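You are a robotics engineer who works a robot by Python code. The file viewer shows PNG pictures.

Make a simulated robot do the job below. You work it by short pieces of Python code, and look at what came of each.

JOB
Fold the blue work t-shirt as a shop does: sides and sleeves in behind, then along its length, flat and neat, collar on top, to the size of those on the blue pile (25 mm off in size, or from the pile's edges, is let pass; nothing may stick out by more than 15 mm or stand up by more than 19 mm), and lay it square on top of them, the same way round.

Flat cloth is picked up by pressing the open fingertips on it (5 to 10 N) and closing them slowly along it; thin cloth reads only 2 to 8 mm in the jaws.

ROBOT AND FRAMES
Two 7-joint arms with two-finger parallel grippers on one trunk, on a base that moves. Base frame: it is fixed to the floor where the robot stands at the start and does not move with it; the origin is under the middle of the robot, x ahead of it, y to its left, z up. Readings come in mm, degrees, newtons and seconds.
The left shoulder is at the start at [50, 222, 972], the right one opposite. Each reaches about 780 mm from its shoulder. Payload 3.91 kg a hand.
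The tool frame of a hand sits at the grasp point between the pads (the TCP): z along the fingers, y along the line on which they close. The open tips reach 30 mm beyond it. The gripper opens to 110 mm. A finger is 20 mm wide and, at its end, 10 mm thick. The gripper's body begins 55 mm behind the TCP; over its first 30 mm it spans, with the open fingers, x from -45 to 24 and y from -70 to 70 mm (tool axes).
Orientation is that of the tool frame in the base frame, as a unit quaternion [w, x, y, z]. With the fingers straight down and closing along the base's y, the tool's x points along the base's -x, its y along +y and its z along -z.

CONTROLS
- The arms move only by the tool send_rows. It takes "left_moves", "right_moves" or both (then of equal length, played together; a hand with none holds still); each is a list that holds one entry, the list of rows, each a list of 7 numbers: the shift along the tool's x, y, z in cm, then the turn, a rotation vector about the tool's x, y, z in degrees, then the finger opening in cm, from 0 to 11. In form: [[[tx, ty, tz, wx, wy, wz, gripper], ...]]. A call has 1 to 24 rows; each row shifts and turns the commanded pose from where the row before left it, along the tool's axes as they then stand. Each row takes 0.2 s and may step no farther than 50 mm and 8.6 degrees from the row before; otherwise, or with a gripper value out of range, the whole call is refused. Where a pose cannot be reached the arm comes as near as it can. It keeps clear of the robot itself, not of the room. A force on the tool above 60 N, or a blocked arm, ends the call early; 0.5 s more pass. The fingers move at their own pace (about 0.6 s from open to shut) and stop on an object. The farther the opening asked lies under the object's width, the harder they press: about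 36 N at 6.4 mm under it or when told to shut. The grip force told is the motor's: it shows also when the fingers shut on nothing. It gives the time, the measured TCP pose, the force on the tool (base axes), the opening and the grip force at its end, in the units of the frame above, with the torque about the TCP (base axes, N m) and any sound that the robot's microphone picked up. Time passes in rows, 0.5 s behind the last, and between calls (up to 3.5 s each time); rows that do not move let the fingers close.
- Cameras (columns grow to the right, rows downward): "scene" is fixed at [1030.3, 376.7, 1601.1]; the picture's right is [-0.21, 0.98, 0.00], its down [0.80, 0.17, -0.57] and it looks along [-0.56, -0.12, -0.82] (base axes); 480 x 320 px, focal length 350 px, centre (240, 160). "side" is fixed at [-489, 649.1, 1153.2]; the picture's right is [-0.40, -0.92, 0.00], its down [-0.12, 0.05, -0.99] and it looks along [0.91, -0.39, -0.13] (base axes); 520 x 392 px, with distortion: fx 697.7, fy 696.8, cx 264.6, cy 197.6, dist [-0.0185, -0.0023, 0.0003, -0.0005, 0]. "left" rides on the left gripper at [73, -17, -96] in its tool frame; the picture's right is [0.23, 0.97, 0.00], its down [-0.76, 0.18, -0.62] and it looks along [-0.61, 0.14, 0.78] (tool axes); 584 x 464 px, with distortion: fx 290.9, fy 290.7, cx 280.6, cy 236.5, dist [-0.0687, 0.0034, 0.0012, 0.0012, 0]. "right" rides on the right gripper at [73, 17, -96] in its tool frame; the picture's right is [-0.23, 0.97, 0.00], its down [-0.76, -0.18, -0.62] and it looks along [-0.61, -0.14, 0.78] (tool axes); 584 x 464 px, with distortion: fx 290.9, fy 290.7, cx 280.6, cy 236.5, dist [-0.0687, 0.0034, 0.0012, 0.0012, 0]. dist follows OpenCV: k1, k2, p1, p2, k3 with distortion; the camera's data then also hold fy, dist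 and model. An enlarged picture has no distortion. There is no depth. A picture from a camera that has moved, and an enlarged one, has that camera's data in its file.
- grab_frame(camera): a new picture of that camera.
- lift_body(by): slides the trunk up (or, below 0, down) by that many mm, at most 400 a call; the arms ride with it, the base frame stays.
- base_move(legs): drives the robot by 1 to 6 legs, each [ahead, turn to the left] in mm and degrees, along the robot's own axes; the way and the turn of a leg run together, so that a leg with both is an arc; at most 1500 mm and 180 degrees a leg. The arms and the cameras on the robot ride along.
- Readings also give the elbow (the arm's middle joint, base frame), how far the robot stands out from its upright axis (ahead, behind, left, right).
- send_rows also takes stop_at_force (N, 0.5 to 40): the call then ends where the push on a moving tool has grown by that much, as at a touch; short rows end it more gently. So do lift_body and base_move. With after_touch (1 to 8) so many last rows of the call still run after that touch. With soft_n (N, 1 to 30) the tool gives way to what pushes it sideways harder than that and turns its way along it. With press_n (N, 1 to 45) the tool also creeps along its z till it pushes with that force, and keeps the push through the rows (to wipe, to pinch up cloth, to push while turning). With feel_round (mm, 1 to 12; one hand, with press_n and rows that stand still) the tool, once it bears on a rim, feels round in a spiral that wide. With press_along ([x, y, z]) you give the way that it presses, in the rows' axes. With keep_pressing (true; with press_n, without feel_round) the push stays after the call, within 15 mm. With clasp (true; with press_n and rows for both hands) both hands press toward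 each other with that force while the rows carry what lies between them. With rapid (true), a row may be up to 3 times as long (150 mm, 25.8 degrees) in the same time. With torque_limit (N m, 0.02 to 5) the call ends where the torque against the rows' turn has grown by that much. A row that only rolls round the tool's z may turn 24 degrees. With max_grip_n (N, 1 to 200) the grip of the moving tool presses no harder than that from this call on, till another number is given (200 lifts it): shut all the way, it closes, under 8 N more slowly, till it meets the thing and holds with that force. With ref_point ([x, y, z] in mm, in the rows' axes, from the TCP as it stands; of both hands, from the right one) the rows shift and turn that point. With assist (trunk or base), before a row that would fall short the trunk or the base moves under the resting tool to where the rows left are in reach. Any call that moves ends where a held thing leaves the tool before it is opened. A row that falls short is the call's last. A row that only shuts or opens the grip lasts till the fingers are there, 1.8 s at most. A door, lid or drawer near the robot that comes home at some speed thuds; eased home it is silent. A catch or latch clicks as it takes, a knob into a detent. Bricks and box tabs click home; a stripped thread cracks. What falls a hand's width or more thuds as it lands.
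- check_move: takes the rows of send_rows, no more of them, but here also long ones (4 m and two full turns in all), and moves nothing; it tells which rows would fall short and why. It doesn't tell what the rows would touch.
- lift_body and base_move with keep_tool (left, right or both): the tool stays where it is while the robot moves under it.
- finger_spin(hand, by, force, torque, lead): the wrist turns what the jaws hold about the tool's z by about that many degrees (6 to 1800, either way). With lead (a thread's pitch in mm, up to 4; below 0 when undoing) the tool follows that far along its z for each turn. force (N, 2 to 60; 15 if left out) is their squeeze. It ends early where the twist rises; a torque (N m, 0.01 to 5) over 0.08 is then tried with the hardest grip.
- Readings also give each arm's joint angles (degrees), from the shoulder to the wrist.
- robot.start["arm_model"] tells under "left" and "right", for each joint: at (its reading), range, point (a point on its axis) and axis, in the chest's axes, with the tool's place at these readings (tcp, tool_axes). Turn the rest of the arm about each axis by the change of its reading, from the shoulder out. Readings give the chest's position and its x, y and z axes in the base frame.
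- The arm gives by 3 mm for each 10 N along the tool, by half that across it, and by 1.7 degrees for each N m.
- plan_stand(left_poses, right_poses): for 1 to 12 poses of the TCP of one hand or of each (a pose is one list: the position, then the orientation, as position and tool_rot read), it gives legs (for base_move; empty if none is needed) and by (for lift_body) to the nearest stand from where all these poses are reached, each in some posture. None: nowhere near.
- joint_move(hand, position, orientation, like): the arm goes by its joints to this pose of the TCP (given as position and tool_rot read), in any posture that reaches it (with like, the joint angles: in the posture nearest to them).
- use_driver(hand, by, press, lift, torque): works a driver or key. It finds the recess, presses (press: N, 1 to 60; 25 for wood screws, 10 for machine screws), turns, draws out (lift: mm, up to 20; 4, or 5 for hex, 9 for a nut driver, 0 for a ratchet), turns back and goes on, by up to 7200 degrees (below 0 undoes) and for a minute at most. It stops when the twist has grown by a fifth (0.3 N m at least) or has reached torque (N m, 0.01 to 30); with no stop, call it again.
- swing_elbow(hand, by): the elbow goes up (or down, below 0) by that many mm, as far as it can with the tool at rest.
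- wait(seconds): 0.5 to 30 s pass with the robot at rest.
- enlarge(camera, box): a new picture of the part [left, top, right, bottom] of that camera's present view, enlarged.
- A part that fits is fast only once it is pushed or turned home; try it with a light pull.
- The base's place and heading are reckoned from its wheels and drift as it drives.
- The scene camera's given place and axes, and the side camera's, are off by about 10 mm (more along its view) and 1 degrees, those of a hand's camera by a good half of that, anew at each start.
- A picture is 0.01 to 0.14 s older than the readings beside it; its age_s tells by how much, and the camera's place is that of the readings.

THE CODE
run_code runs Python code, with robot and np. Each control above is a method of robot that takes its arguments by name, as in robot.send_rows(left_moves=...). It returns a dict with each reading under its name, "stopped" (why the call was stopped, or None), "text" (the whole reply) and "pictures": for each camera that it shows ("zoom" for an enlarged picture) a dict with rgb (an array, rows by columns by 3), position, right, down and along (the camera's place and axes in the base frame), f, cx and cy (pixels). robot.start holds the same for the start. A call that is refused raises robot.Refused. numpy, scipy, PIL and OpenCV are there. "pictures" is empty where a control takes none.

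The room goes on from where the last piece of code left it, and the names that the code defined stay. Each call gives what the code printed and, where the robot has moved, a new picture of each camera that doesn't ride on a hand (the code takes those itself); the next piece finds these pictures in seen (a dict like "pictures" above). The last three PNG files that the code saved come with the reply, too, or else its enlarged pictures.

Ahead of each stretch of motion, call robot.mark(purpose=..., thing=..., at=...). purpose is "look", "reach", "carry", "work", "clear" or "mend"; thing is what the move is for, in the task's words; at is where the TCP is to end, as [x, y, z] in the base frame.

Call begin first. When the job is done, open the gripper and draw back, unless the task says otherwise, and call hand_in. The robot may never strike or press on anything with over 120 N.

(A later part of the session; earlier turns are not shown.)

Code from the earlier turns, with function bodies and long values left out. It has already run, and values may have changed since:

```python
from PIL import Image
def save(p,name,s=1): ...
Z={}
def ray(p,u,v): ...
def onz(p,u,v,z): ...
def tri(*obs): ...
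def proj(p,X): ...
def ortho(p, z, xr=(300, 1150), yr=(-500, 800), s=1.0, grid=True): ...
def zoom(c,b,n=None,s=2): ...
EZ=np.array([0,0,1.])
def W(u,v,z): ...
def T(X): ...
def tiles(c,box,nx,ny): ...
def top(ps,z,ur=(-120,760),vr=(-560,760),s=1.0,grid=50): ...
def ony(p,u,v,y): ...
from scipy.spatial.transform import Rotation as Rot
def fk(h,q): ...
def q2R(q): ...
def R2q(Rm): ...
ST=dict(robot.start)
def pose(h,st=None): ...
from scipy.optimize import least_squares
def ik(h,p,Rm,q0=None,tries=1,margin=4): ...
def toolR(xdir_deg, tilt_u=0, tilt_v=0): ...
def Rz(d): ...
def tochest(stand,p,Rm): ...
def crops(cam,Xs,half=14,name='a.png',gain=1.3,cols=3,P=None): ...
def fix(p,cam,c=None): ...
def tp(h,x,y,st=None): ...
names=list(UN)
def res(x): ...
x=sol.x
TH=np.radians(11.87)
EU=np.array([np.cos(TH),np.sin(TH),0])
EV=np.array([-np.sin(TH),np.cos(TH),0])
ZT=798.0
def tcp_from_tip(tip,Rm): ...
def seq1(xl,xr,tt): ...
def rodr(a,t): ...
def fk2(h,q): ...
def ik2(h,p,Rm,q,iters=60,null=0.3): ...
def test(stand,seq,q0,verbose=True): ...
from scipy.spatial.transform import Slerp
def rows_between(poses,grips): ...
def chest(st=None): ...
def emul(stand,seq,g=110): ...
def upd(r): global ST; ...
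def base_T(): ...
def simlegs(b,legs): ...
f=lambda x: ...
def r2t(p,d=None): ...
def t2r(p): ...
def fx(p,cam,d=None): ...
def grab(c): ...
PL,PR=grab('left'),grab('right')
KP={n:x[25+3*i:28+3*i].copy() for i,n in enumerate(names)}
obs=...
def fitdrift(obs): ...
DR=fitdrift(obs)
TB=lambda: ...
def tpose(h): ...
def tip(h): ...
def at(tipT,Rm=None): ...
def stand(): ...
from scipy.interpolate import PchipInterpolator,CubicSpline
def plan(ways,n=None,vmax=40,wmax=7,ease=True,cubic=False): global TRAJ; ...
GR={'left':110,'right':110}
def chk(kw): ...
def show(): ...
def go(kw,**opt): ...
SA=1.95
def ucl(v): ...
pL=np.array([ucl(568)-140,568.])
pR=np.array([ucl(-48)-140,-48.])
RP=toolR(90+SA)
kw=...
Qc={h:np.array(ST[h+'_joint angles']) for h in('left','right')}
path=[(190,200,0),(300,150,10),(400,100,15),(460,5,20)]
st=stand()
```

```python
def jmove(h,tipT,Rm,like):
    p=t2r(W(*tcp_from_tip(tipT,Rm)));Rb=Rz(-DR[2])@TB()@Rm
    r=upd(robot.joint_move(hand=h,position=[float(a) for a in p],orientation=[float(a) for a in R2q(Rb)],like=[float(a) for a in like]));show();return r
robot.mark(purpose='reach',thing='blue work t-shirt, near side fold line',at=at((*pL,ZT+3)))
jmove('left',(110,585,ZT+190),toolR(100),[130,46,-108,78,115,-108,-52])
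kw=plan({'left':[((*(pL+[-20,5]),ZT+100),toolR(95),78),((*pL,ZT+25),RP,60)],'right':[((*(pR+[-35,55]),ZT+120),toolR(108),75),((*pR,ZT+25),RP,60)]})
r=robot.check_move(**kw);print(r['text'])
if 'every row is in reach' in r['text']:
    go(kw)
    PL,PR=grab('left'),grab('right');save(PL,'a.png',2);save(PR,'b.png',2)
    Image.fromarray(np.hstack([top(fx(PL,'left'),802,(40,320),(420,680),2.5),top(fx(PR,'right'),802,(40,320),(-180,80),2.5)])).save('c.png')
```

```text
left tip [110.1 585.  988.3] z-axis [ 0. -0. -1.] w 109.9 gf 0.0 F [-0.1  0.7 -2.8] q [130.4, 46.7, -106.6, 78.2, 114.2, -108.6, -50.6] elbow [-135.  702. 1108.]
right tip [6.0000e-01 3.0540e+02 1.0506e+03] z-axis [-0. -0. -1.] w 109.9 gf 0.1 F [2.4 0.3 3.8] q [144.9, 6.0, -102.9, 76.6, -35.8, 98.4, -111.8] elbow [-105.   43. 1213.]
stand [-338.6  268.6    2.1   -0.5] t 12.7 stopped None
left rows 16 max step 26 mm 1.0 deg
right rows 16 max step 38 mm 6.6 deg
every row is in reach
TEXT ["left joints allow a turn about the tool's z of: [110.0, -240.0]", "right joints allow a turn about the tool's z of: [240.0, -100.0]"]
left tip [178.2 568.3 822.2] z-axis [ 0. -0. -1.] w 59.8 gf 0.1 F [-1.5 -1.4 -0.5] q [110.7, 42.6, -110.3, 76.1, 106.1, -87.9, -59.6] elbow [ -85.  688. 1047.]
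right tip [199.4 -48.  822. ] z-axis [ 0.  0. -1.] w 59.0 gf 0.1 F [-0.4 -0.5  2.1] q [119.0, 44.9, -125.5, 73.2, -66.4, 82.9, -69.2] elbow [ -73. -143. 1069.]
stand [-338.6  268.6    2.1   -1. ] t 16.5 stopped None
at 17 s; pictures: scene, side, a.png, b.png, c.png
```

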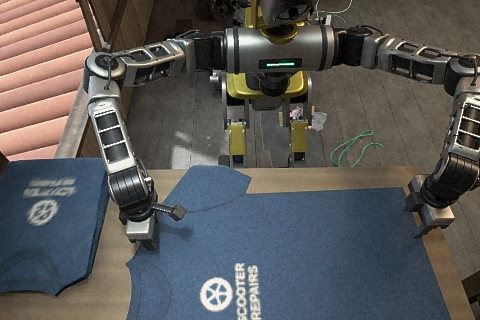

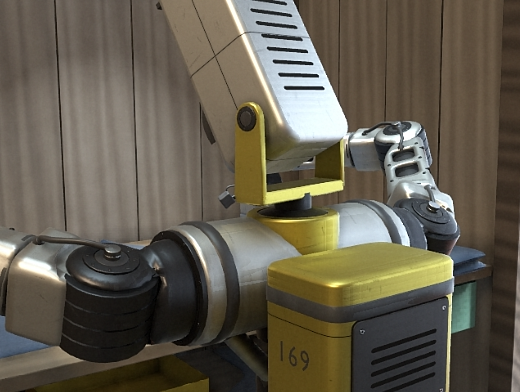

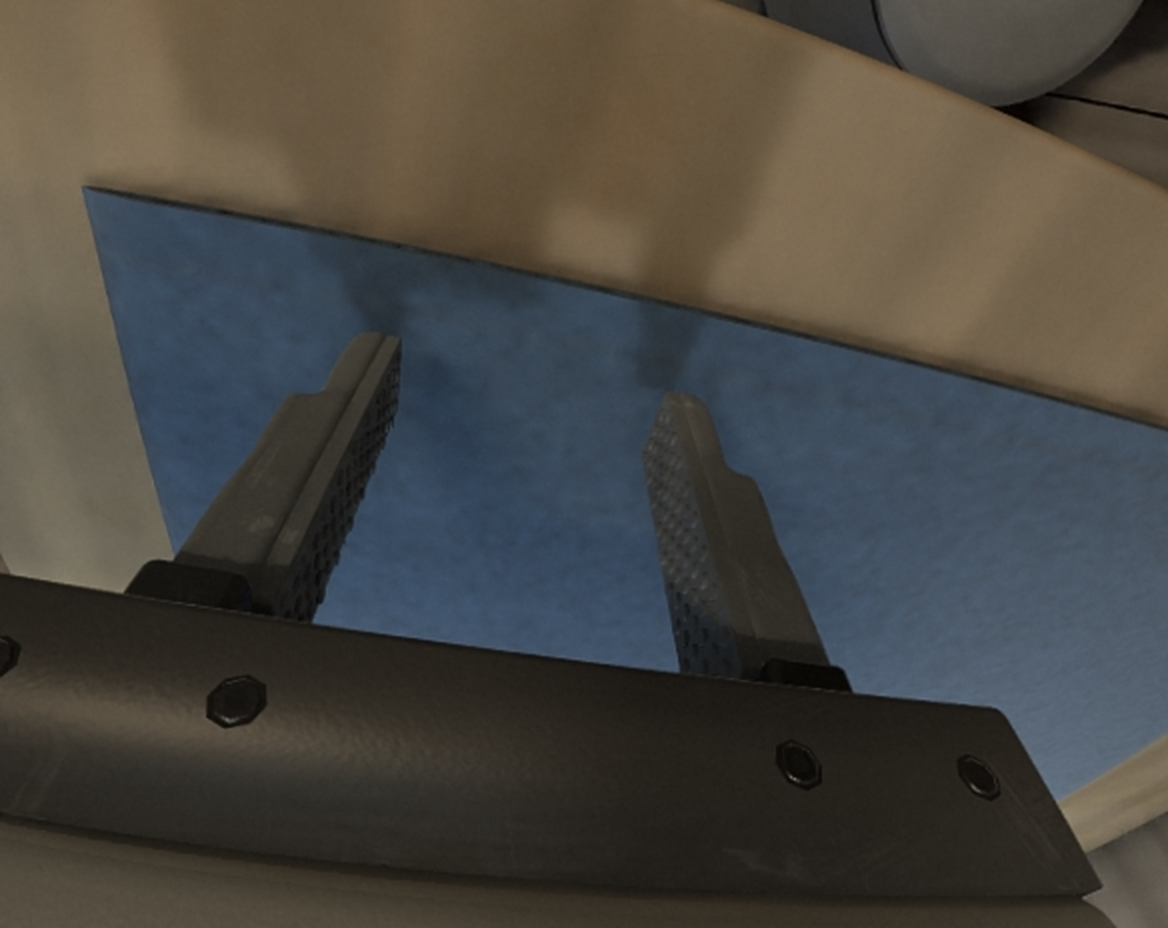

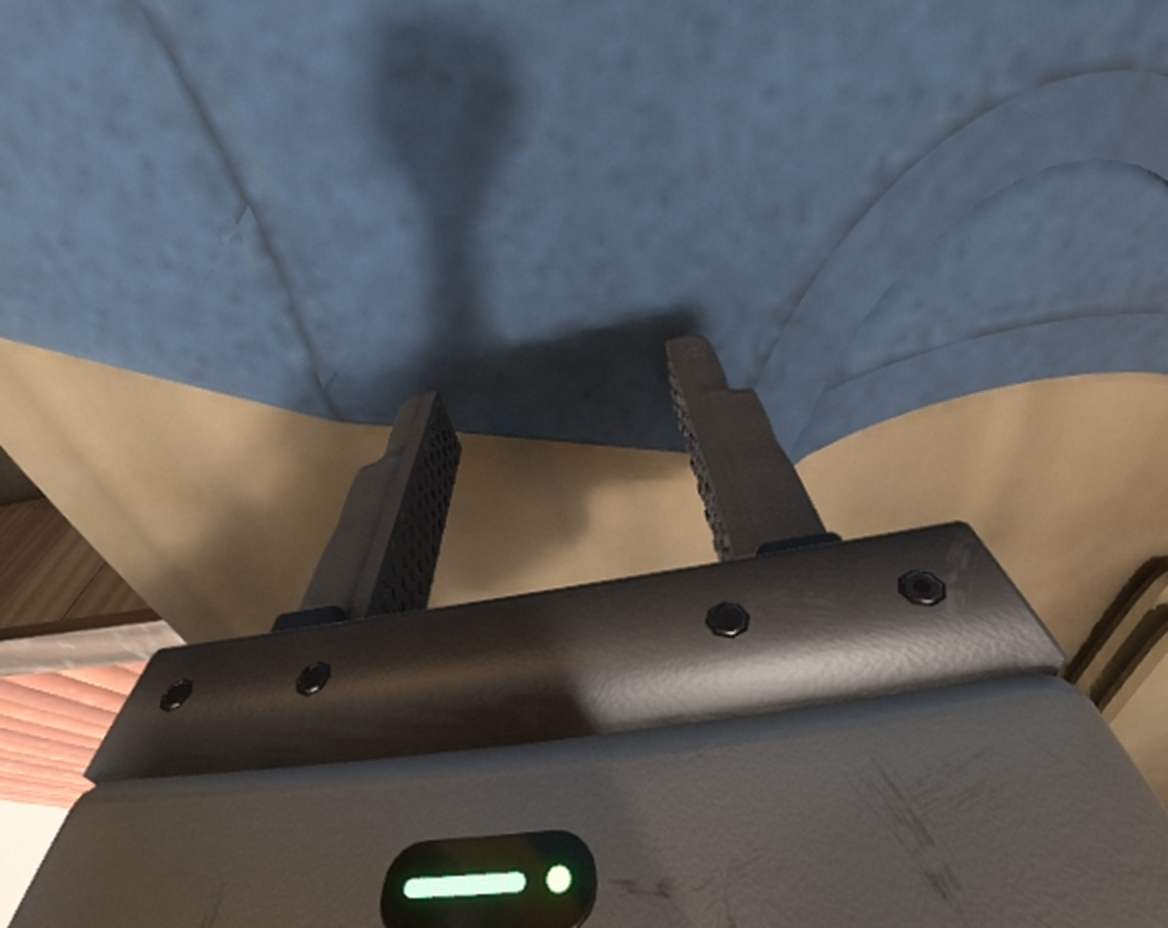

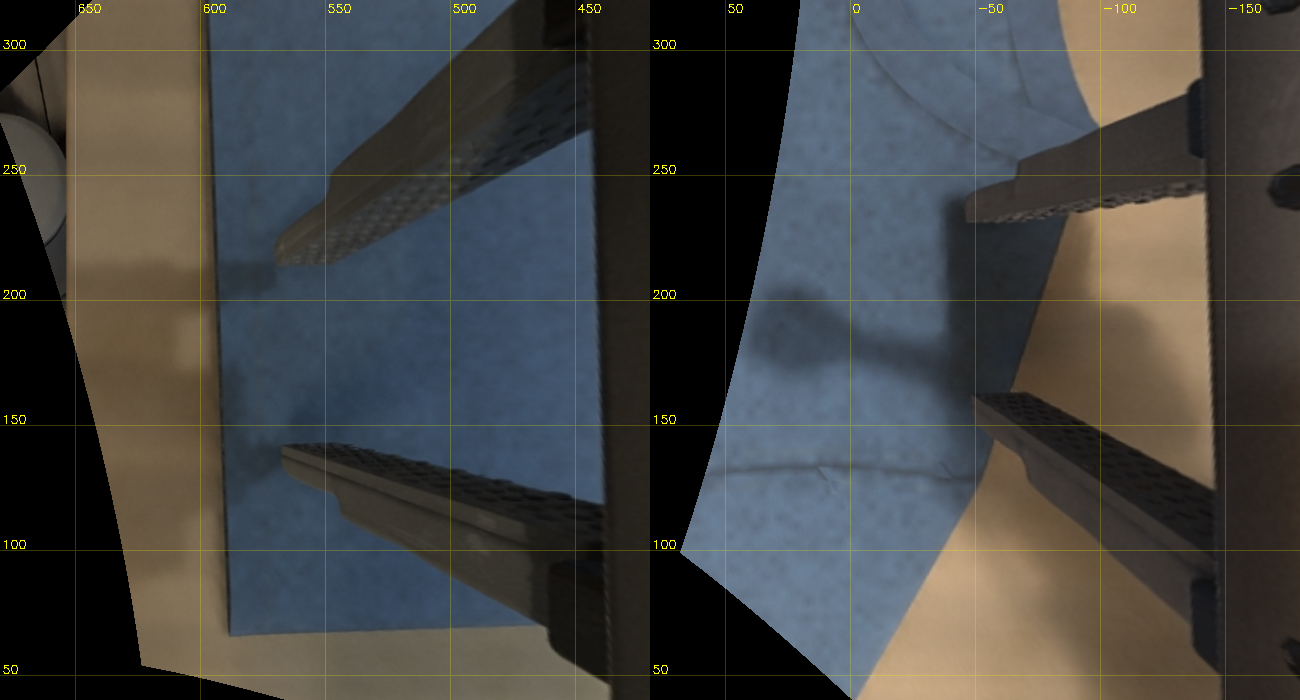

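```python
rows=[[0,0,0.4,0,0,0,6.0]]*2+[[0,0,0,0,0,0,6.0]]*7
r=go({'left_moves':[rows],'right_moves':[rows]},press_n=7)
PL,PR=grab('left'),grab('right');save(PL,'a.png',2);save(PR,'b.png',2)
```

```text
TEXT ["left joints allow a turn about the tool's z of: [110.0, -240.0]", "right joints allow a turn about the tool's z of: [240.0, -100.0]"]
left tip [177.8 568.3 802.3] z-axis [ 0. -0. -1.] w 59.8 gf 0.2 F [-2.  -0.8  7. ] q [108.5, 43.1, -110.4, 77.0, 104.7, -85.8, -59.1] elbow [ -84.  690. 1037.]
right tip [198.4 -48.6 805.9] z-axis [ 0.    0.01 -1.  ] w 59.0 gf 0.1 F [2.7 1.2 3.8] q [117.4, 45.4, -125.7, 74.1, -67.2, 80.9, -68.8] elbow [ -72. -144. 1062.]
stand [-338.9  268.4    2.1   -0.9] t 18.6 stopped None
at 19 s; pictures: scene, side, a.png, b.png
```

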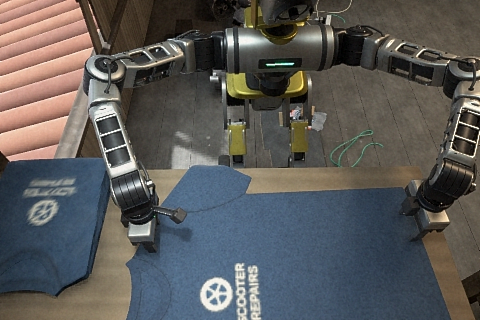

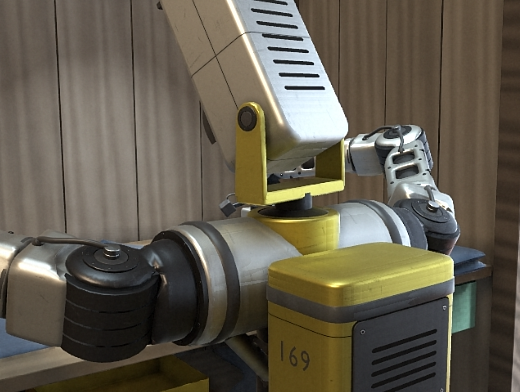

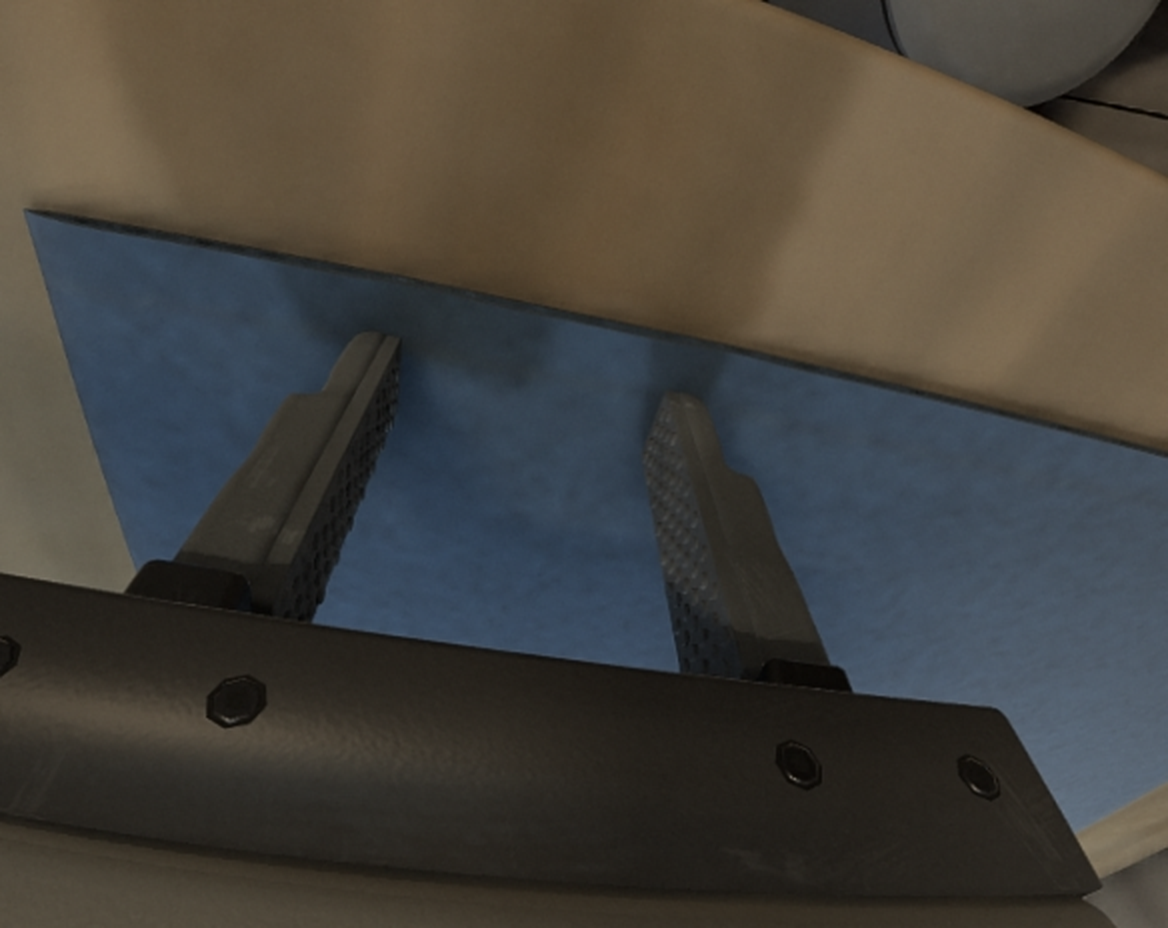

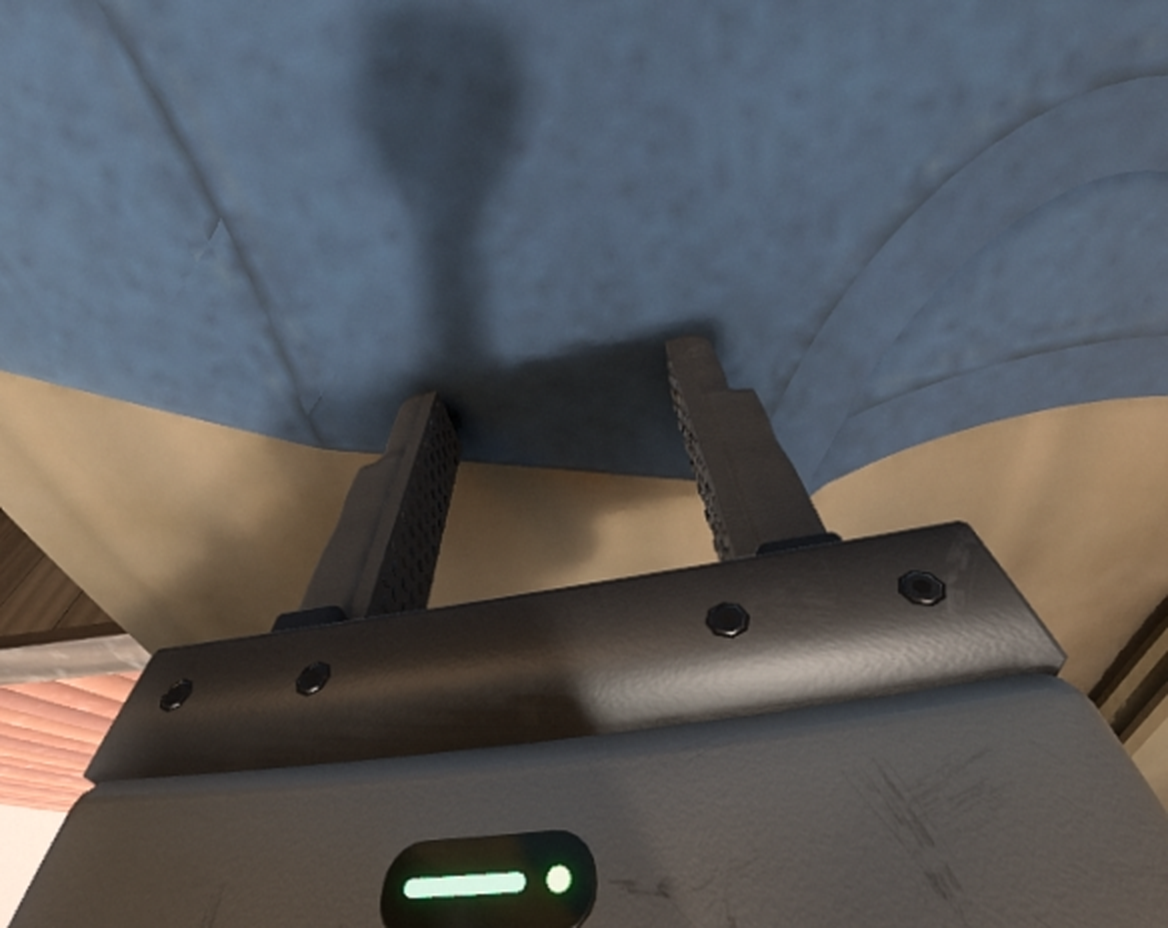

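```python
cl=[[0,0,0,0,0,0,g/10] for g in np.linspace(60,0,14)[1:]]
rl=[[0,0,0,0,0,0,6.0]]*6+cl+[[0,0,0,0,0,0,0]]*2
rr=[[0,0,0.2,0,0,0,6.0]]+[[0,0,0,0,0,0,6.0]]*5+cl+[[0,0,0,0,0,0,0]]*2
r=go({'left_moves':[rl],'right_moves':[rr]},press_n=8)
def hands(gain=1.2):
    global PL,PR
    PL,PR=grab('left'),grab('right')
    for p,n in((PL,'a.png'),(PR,'b.png')):
        q=dict(p);q['rgb']=np.clip(np.array(p['rgb'],float)*gain,0,255);save(q,n,2)
hands()
Z['sc']=zoom('scene',[100,150,480,320],'c.png',3)
```

```text
TEXT ["left joints allow a turn about the tool's z of: [110.0, -240.0]", "right joints allow a turn about the tool's z of: [240.0, -100.0]"]
left tip [178.2 567.9 802.3] z-axis [ 0.01  0.   -1.  ] w 4.3 gf 35.8 F [-1.  -1.7  8.4] q [108.2, 43.1, -109.9, 77.0, 104.3, -85.9, -59.1] elbow [ -83.  690. 1036.]
right tip [199.4 -47.6 802.4] z-axis [-0.    0.01 -1.  ] w 4.8 gf 36.5 F [1.7 0.3 8.3] q [116.5, 45.2, -125.2, 73.6, -67.3, 80.9, -69.1] elbow [ -70. -143. 1060.]
stand [-339.3  268.6    2.1   -1. ] t 25.8 stopped None
at 26 s; pictures: scene, side, a.png, b.png, c.png
```

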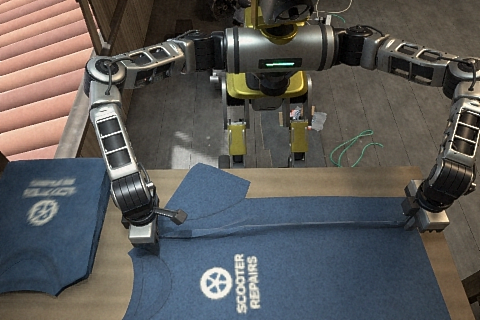

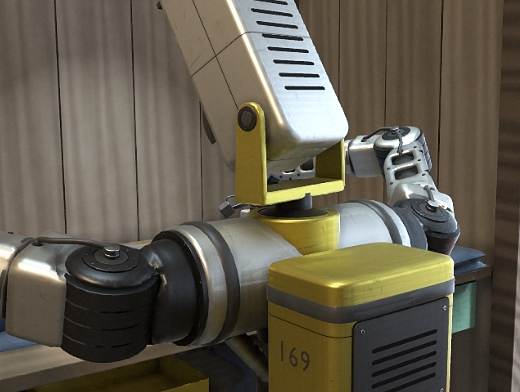

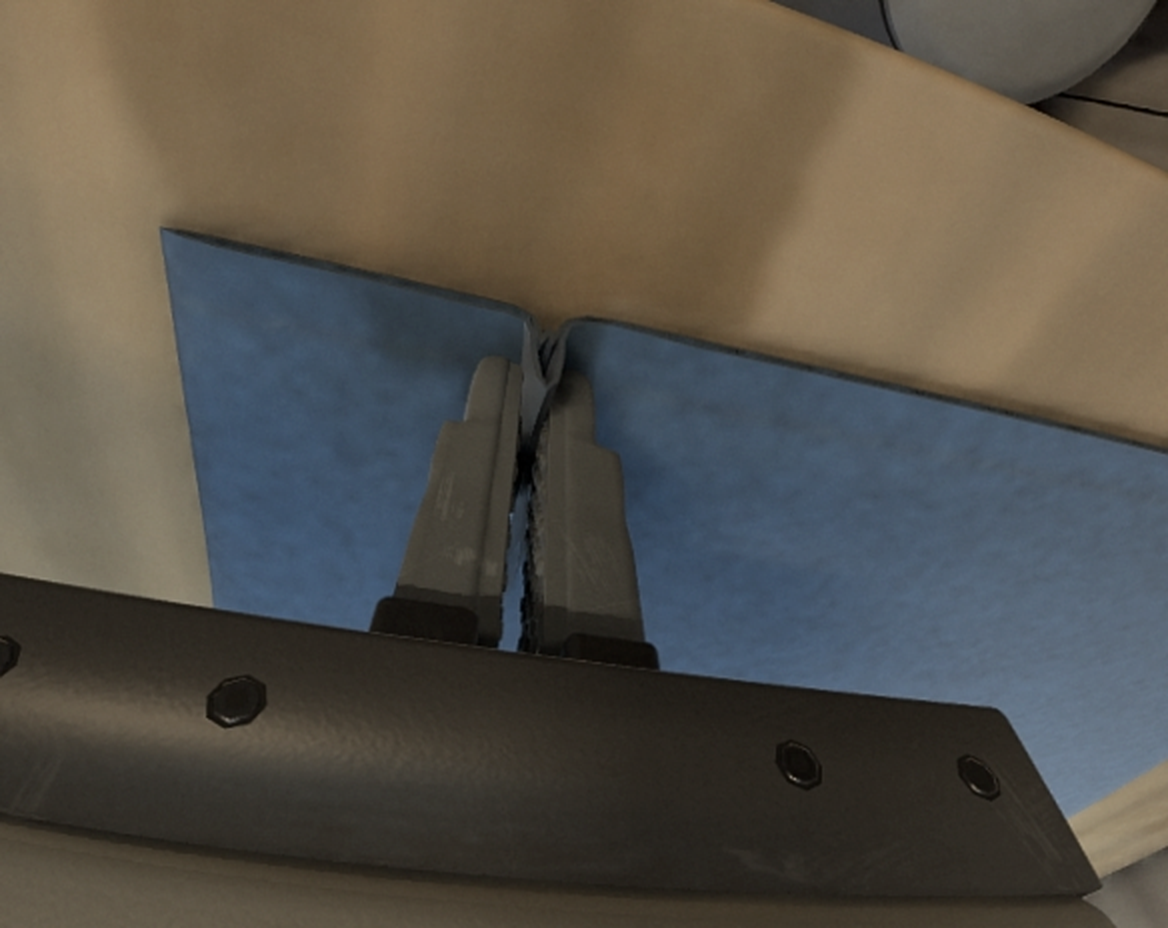

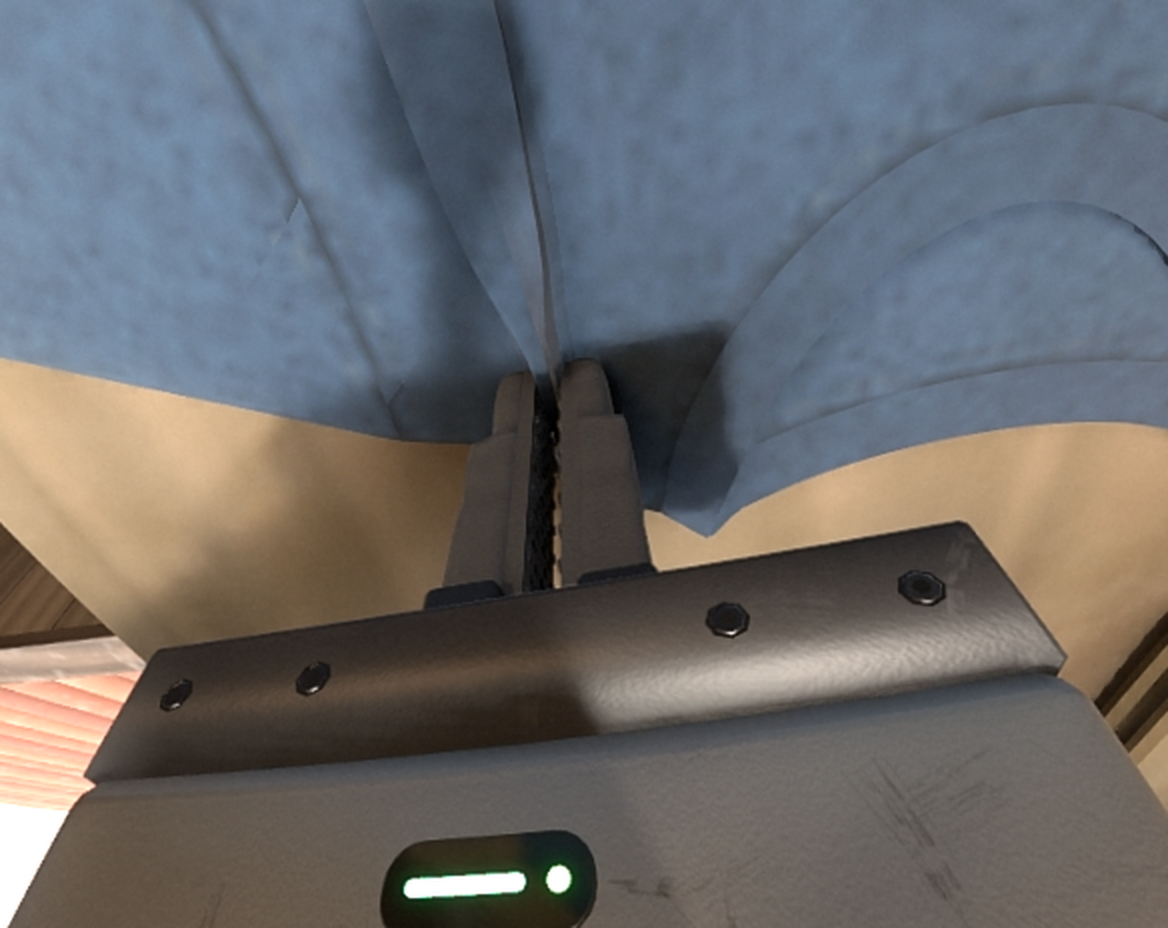

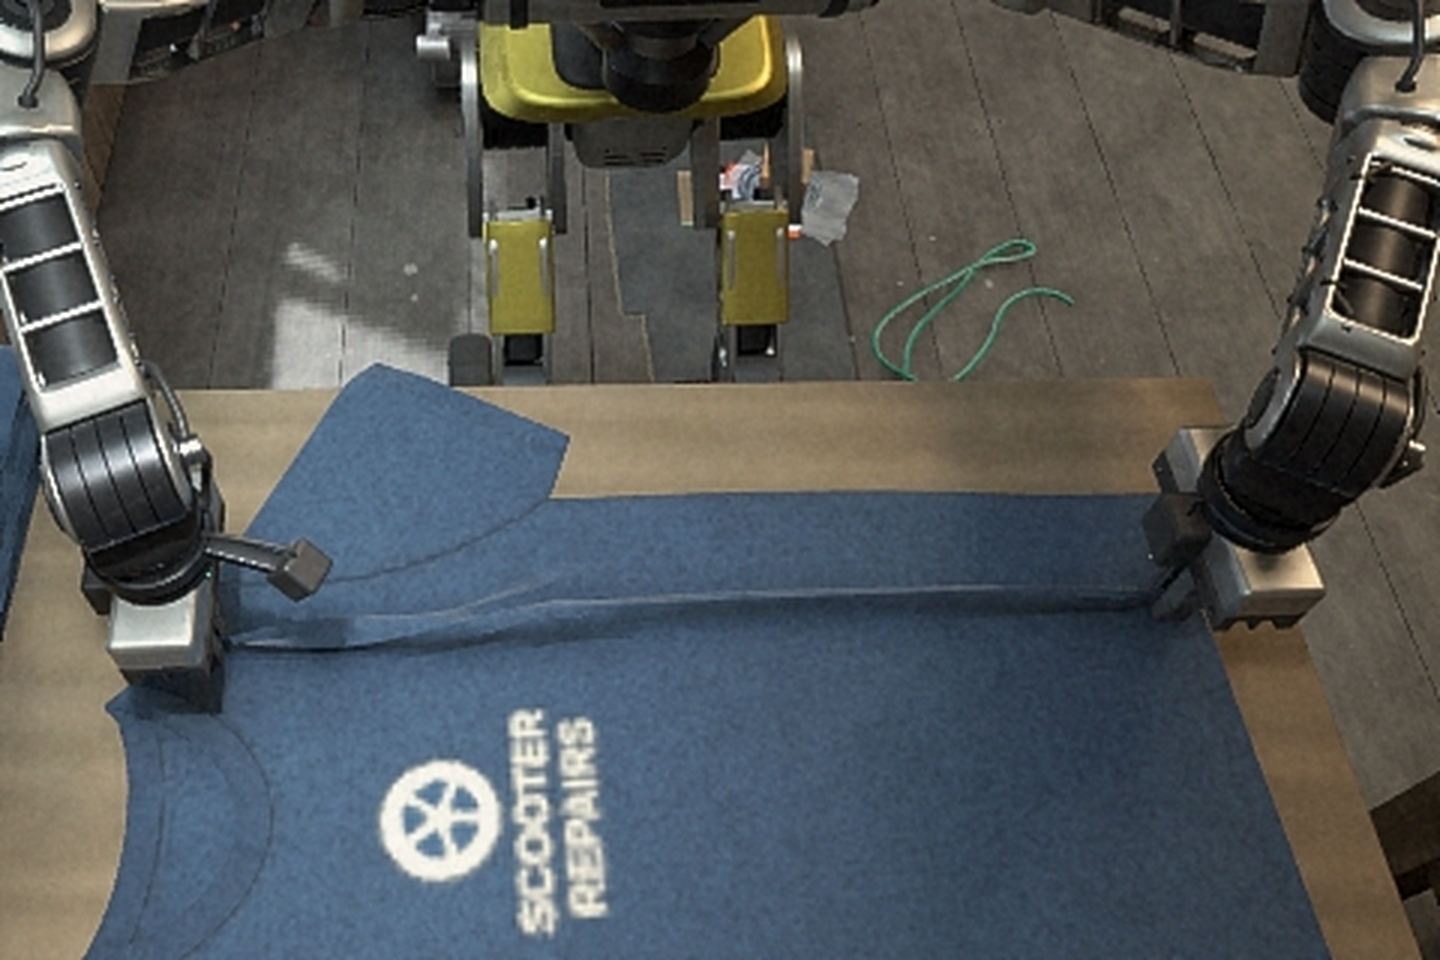

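```python
def zb(c,b,n,s=2,g=1.6):
    p=zoom(c,b);q=dict(p);q['rgb']=np.clip(np.array(p['rgb'],float)*g,0,255);save(q,n,s);return p
zb('left',[220,140,320,240],'a.png',2,2);zb('right',[200,100,330,230],'b.png',2,1.5);
```

```text
at 26 s; pictures: a.png, b.png
```

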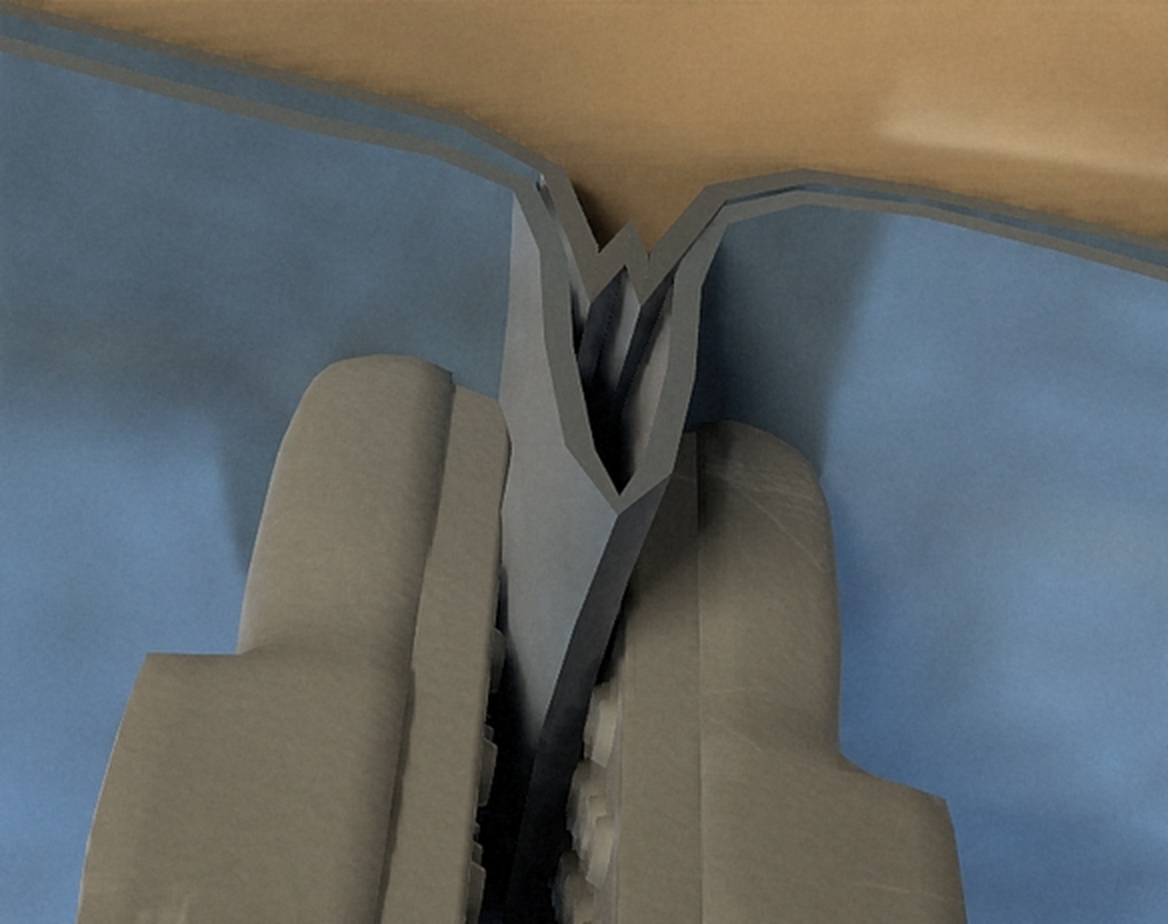

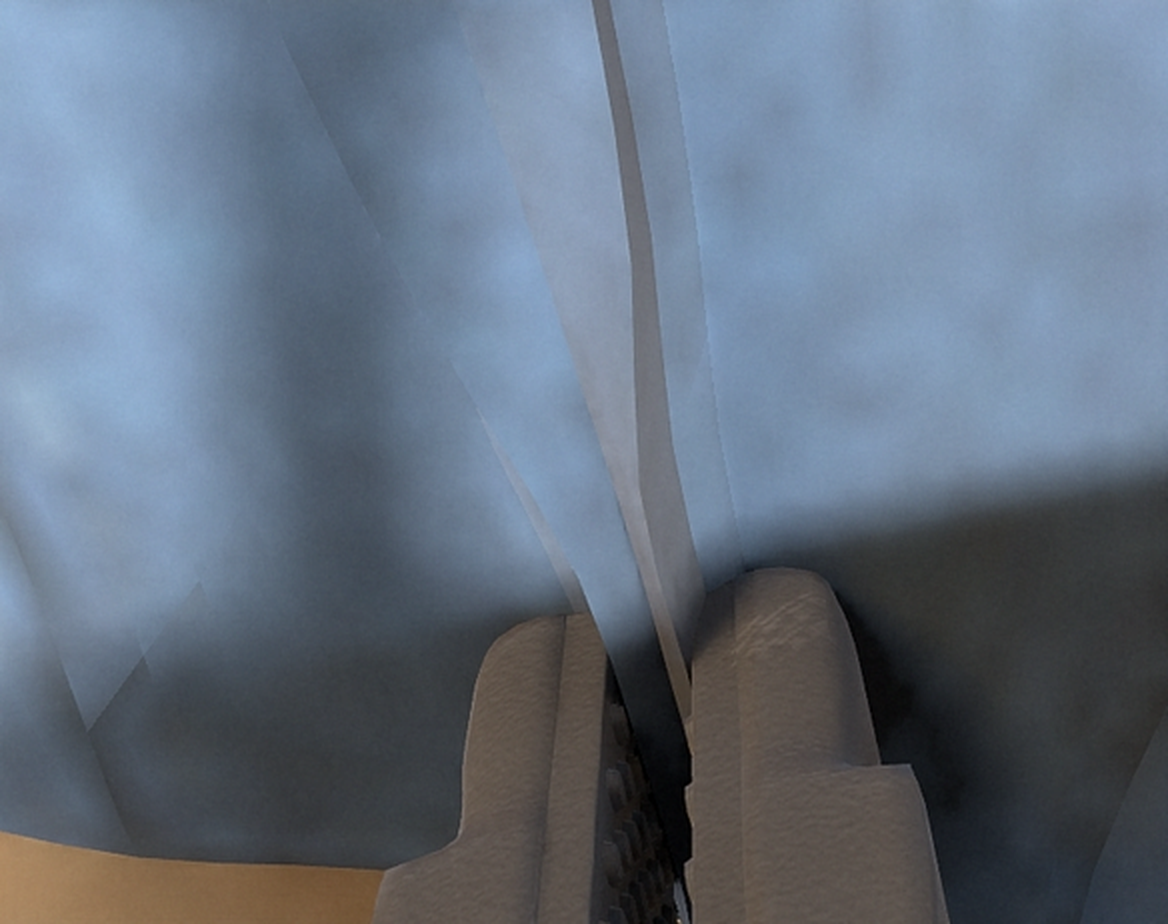

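```python
ZT=800.0
D1=np.linalg.norm(tip('left')-tip('right'));print(D1)
def pair(uc,vc,h,ang,tilt,dist,g=0):
    d=np.array([-np.sin(np.radians(ang)),np.cos(np.radians(ang)),0]);c=np.array([uc,vc,ZT+h]);Rm=Rz(ang)@toolR(90,tilt)
    return {'left':(c+d*dist/2,Rm,g),'right':(c-d*dist/2,Rm,g)}
def ways(*ps): return {h:[p[h] for p in ps] for h in ps[0]}
VC=260
w=ways(pair(180,VC,50,2,0,D1+2),pair(100,VC,190,2,12,D1+4),pair(-30,VC,275,2,30,D1+4))
kw=plan(w,vmax=26)
r=robot.check_move(**kw);print(r['text'])
test(stand(),{h:TRAJ[h][::4]+TRAJ[h][-1:] for h in TRAJ},{h:ST[h+'_joint angles'] for h in TRAJ})
if 'every row is in reach' in r['text']:
    robot.mark(purpose='work',thing='blue work t-shirt: lift by the first side fold to turn it face down',at=at((-30,568,ZT+505)))
    go(kw);hands()
```

```text
615.9384557590782
left rows 17 max step 25 mm 2.7 deg
right rows 17 max step 25 mm 2.7 deg
every row is in reach
left [177. 568. 812.] err 0 [ 106   44 -105   77  102  -89  -59] elbow [ -84  693 1030] sw 483
left [150. 569. 900.] err 0 [ 118   48 -104   83  105  -96  -55] elbow [-113  706 1067] sw 464
left [ 97. 570. 981.] err 0 [ 132   54 -103   95  109 -101  -50] elbow [-162  728 1094] sw 426
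left [  29.  570. 1040.] err 0 [ 143   63  -97  108  111 -106  -43] elbow [-213  751 1093] sw 376
left [ -41.  570. 1075.] err 0 [ 150   69  -87  118  116 -112  -36] elbow [-247  765 1080] sw 337
left [ -41.  570. 1075.] err 0 [ 150   69  -87  118  116 -112  -36] elbow [-247  765 1080] sw 337
right [198. -48. 812.] err 0 [ 110   48 -111   74  -75   88  -67] elbow [ -71 -153 1037] sw 493
right [172. -49. 900.] err 0 [ 120   52 -108   80  -75   96  -63] elbow [-100 -169 1065] sw 473
right [119. -50. 981.] err 0 [ 134   59 -106   92  -73  102  -58] elbow [-148 -193 1084] sw 435
right [  51.  -50. 1040.] err 0 [145  68 -98 106 -72 108 -50] elbow [-194 -217 1075] sw 385
right [ -19.  -50. 1075.] err 0 [ 163   74 -101  115  -66  112  -45] elbow [-238 -231 1066] sw 347
right [ -19.  -50. 1075.] err 0 [ 163   74 -101  115  -66  112  -45] elbow [-238 -231 1066] sw 347
TEXT ["left joints allow a turn about the tool's z of: [130.0, -210.0]", "right joints allow a turn about the tool's z of: [210.0, -130.0]"]
left tip [ -40.1  569.3 1071.8] z-axis [ 0.49  0.02 -0.87] w 4.3 gf 35.8 F [-1.4 -1.8 -1.1] q [152.5, 69.2, -89.8, 118.2, 116.1, -111.1, -36.1] elbow [-250.  766. 1082.]
right tip [ -20.2  -48.2 1071.3] z-axis [ 0.5   0.01 -0.87] w 4.3 gf 36.0 F [2.7 0.2 1.3] q [158.3, 74.6, -95.8, 116.8, -66.2, 113.2, -43.6] elbow [-231. -231. 1062.]
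stand [-338.5  268.5    2.1   -0.4] t 29.6 stopped None
at 30 s; pictures: scene, side, a.png, b.png
```

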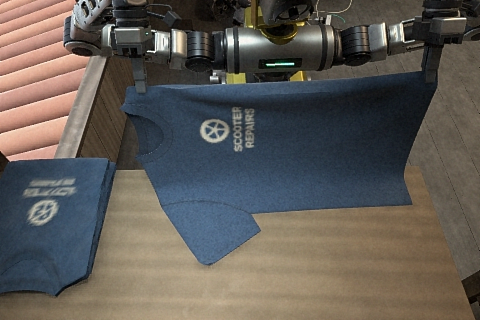

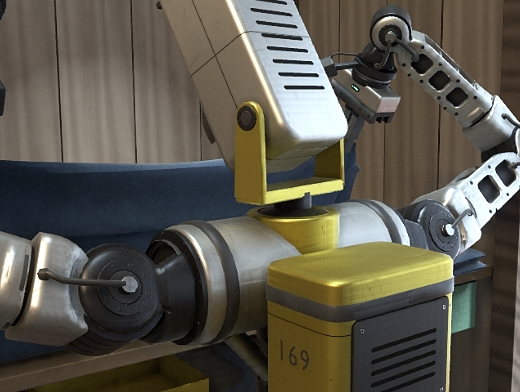

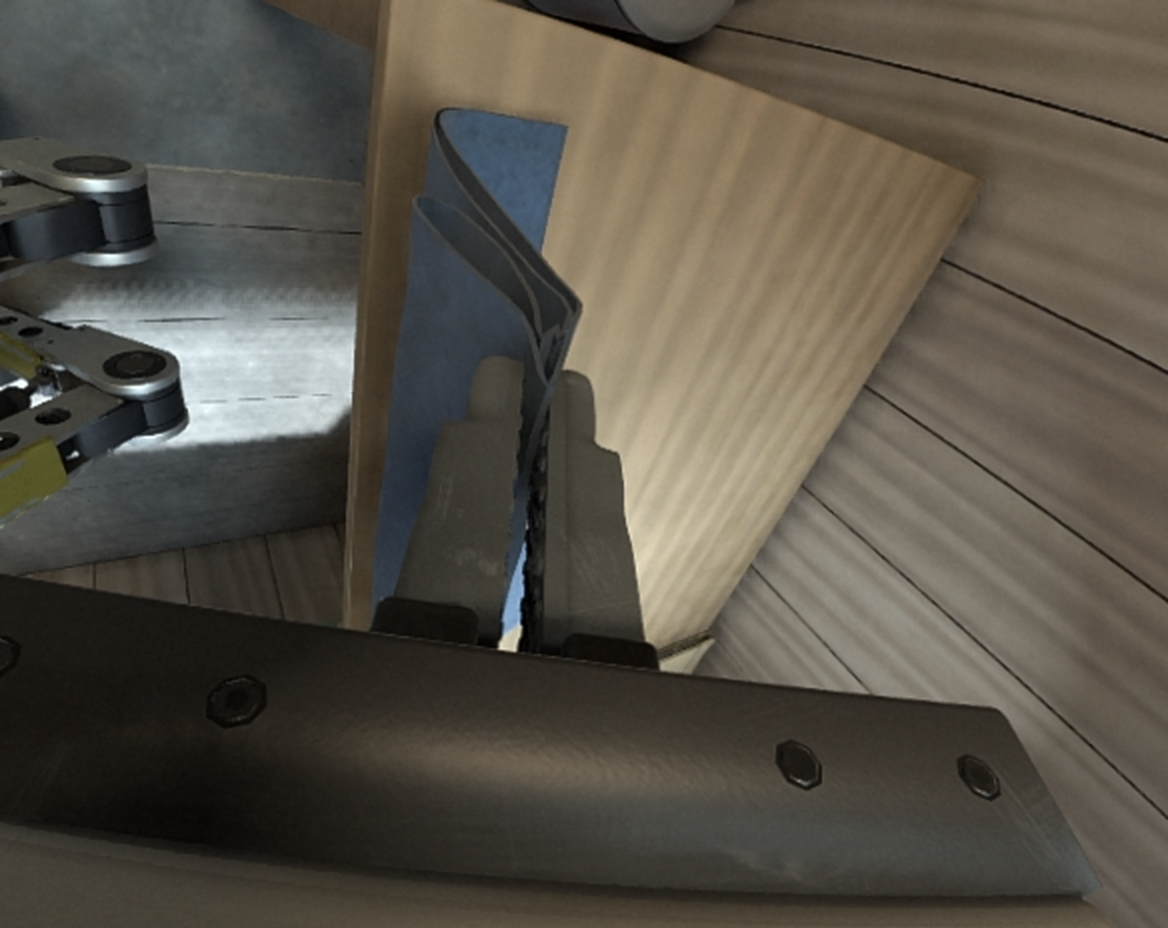

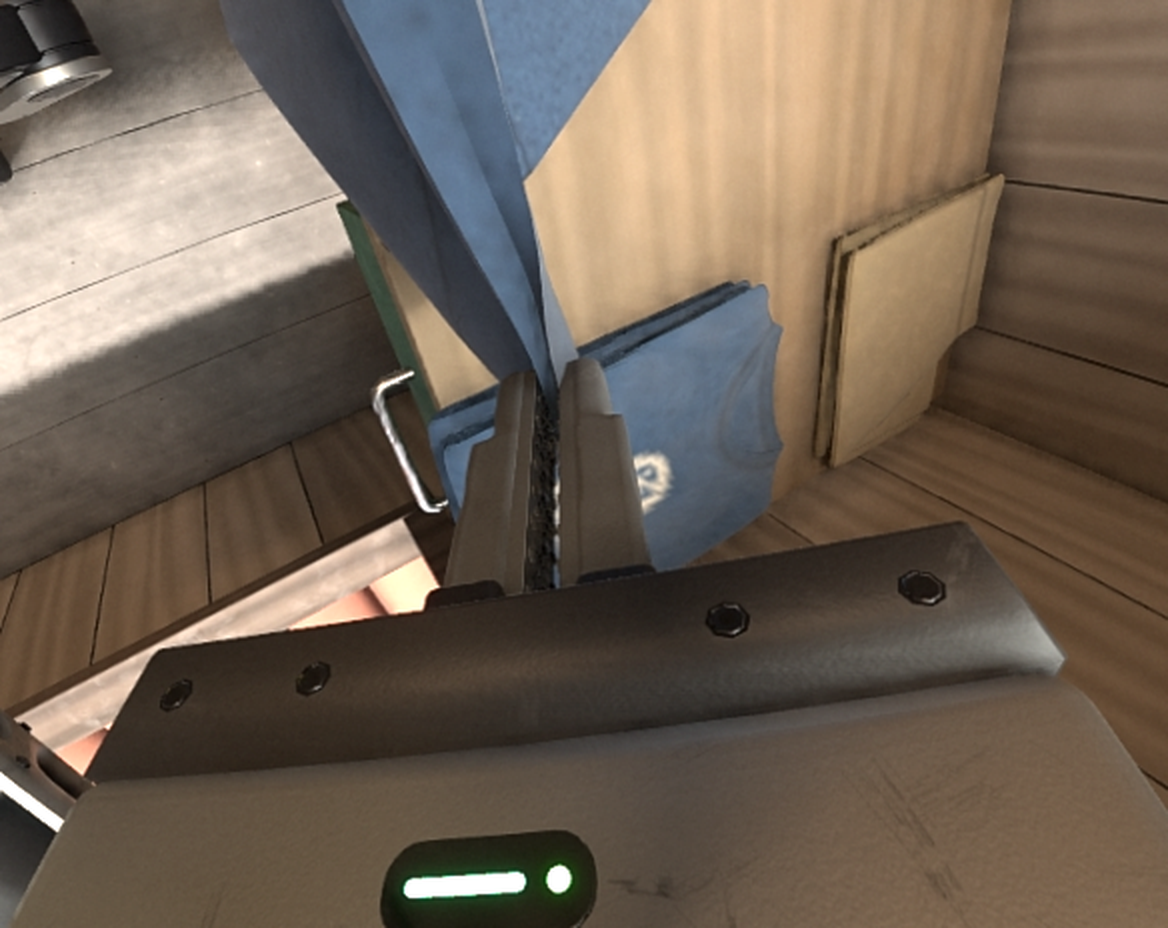

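```python
PRpile=PR
r=upd(robot.lift_body(by=240));show();hands()
Image.fromarray(top(fx(PRpile,'right'),835,(-80,460),(-560,-100),2)).save('c.png')
```

```text
left tip [ -38.9  569.5 1310.7] z-axis [ 0.49  0.02 -0.87] w 4.3 gf 35.8 F [-2.3 -0.2 -3.1] q [152.7, 69.3, -90.4, 118.3, 116.0, -110.8, -36.2] elbow [-250.  766. 1322.]
right tip [ -19.4  -48.  1310.2] z-axis [ 0.5   0.01 -0.87] w 4.3 gf 35.7 F [ 0.1 -1.9 -0.4] q [157.1, 74.7, -94.7, 116.9, -66.4, 113.3, -43.5] elbow [-230. -232. 1301.]
stand [-338.4  268.6    2.1  239.8] t 34.8 stopped None
at 35 s; pictures: scene, side, a.png, b.png, c.png
```

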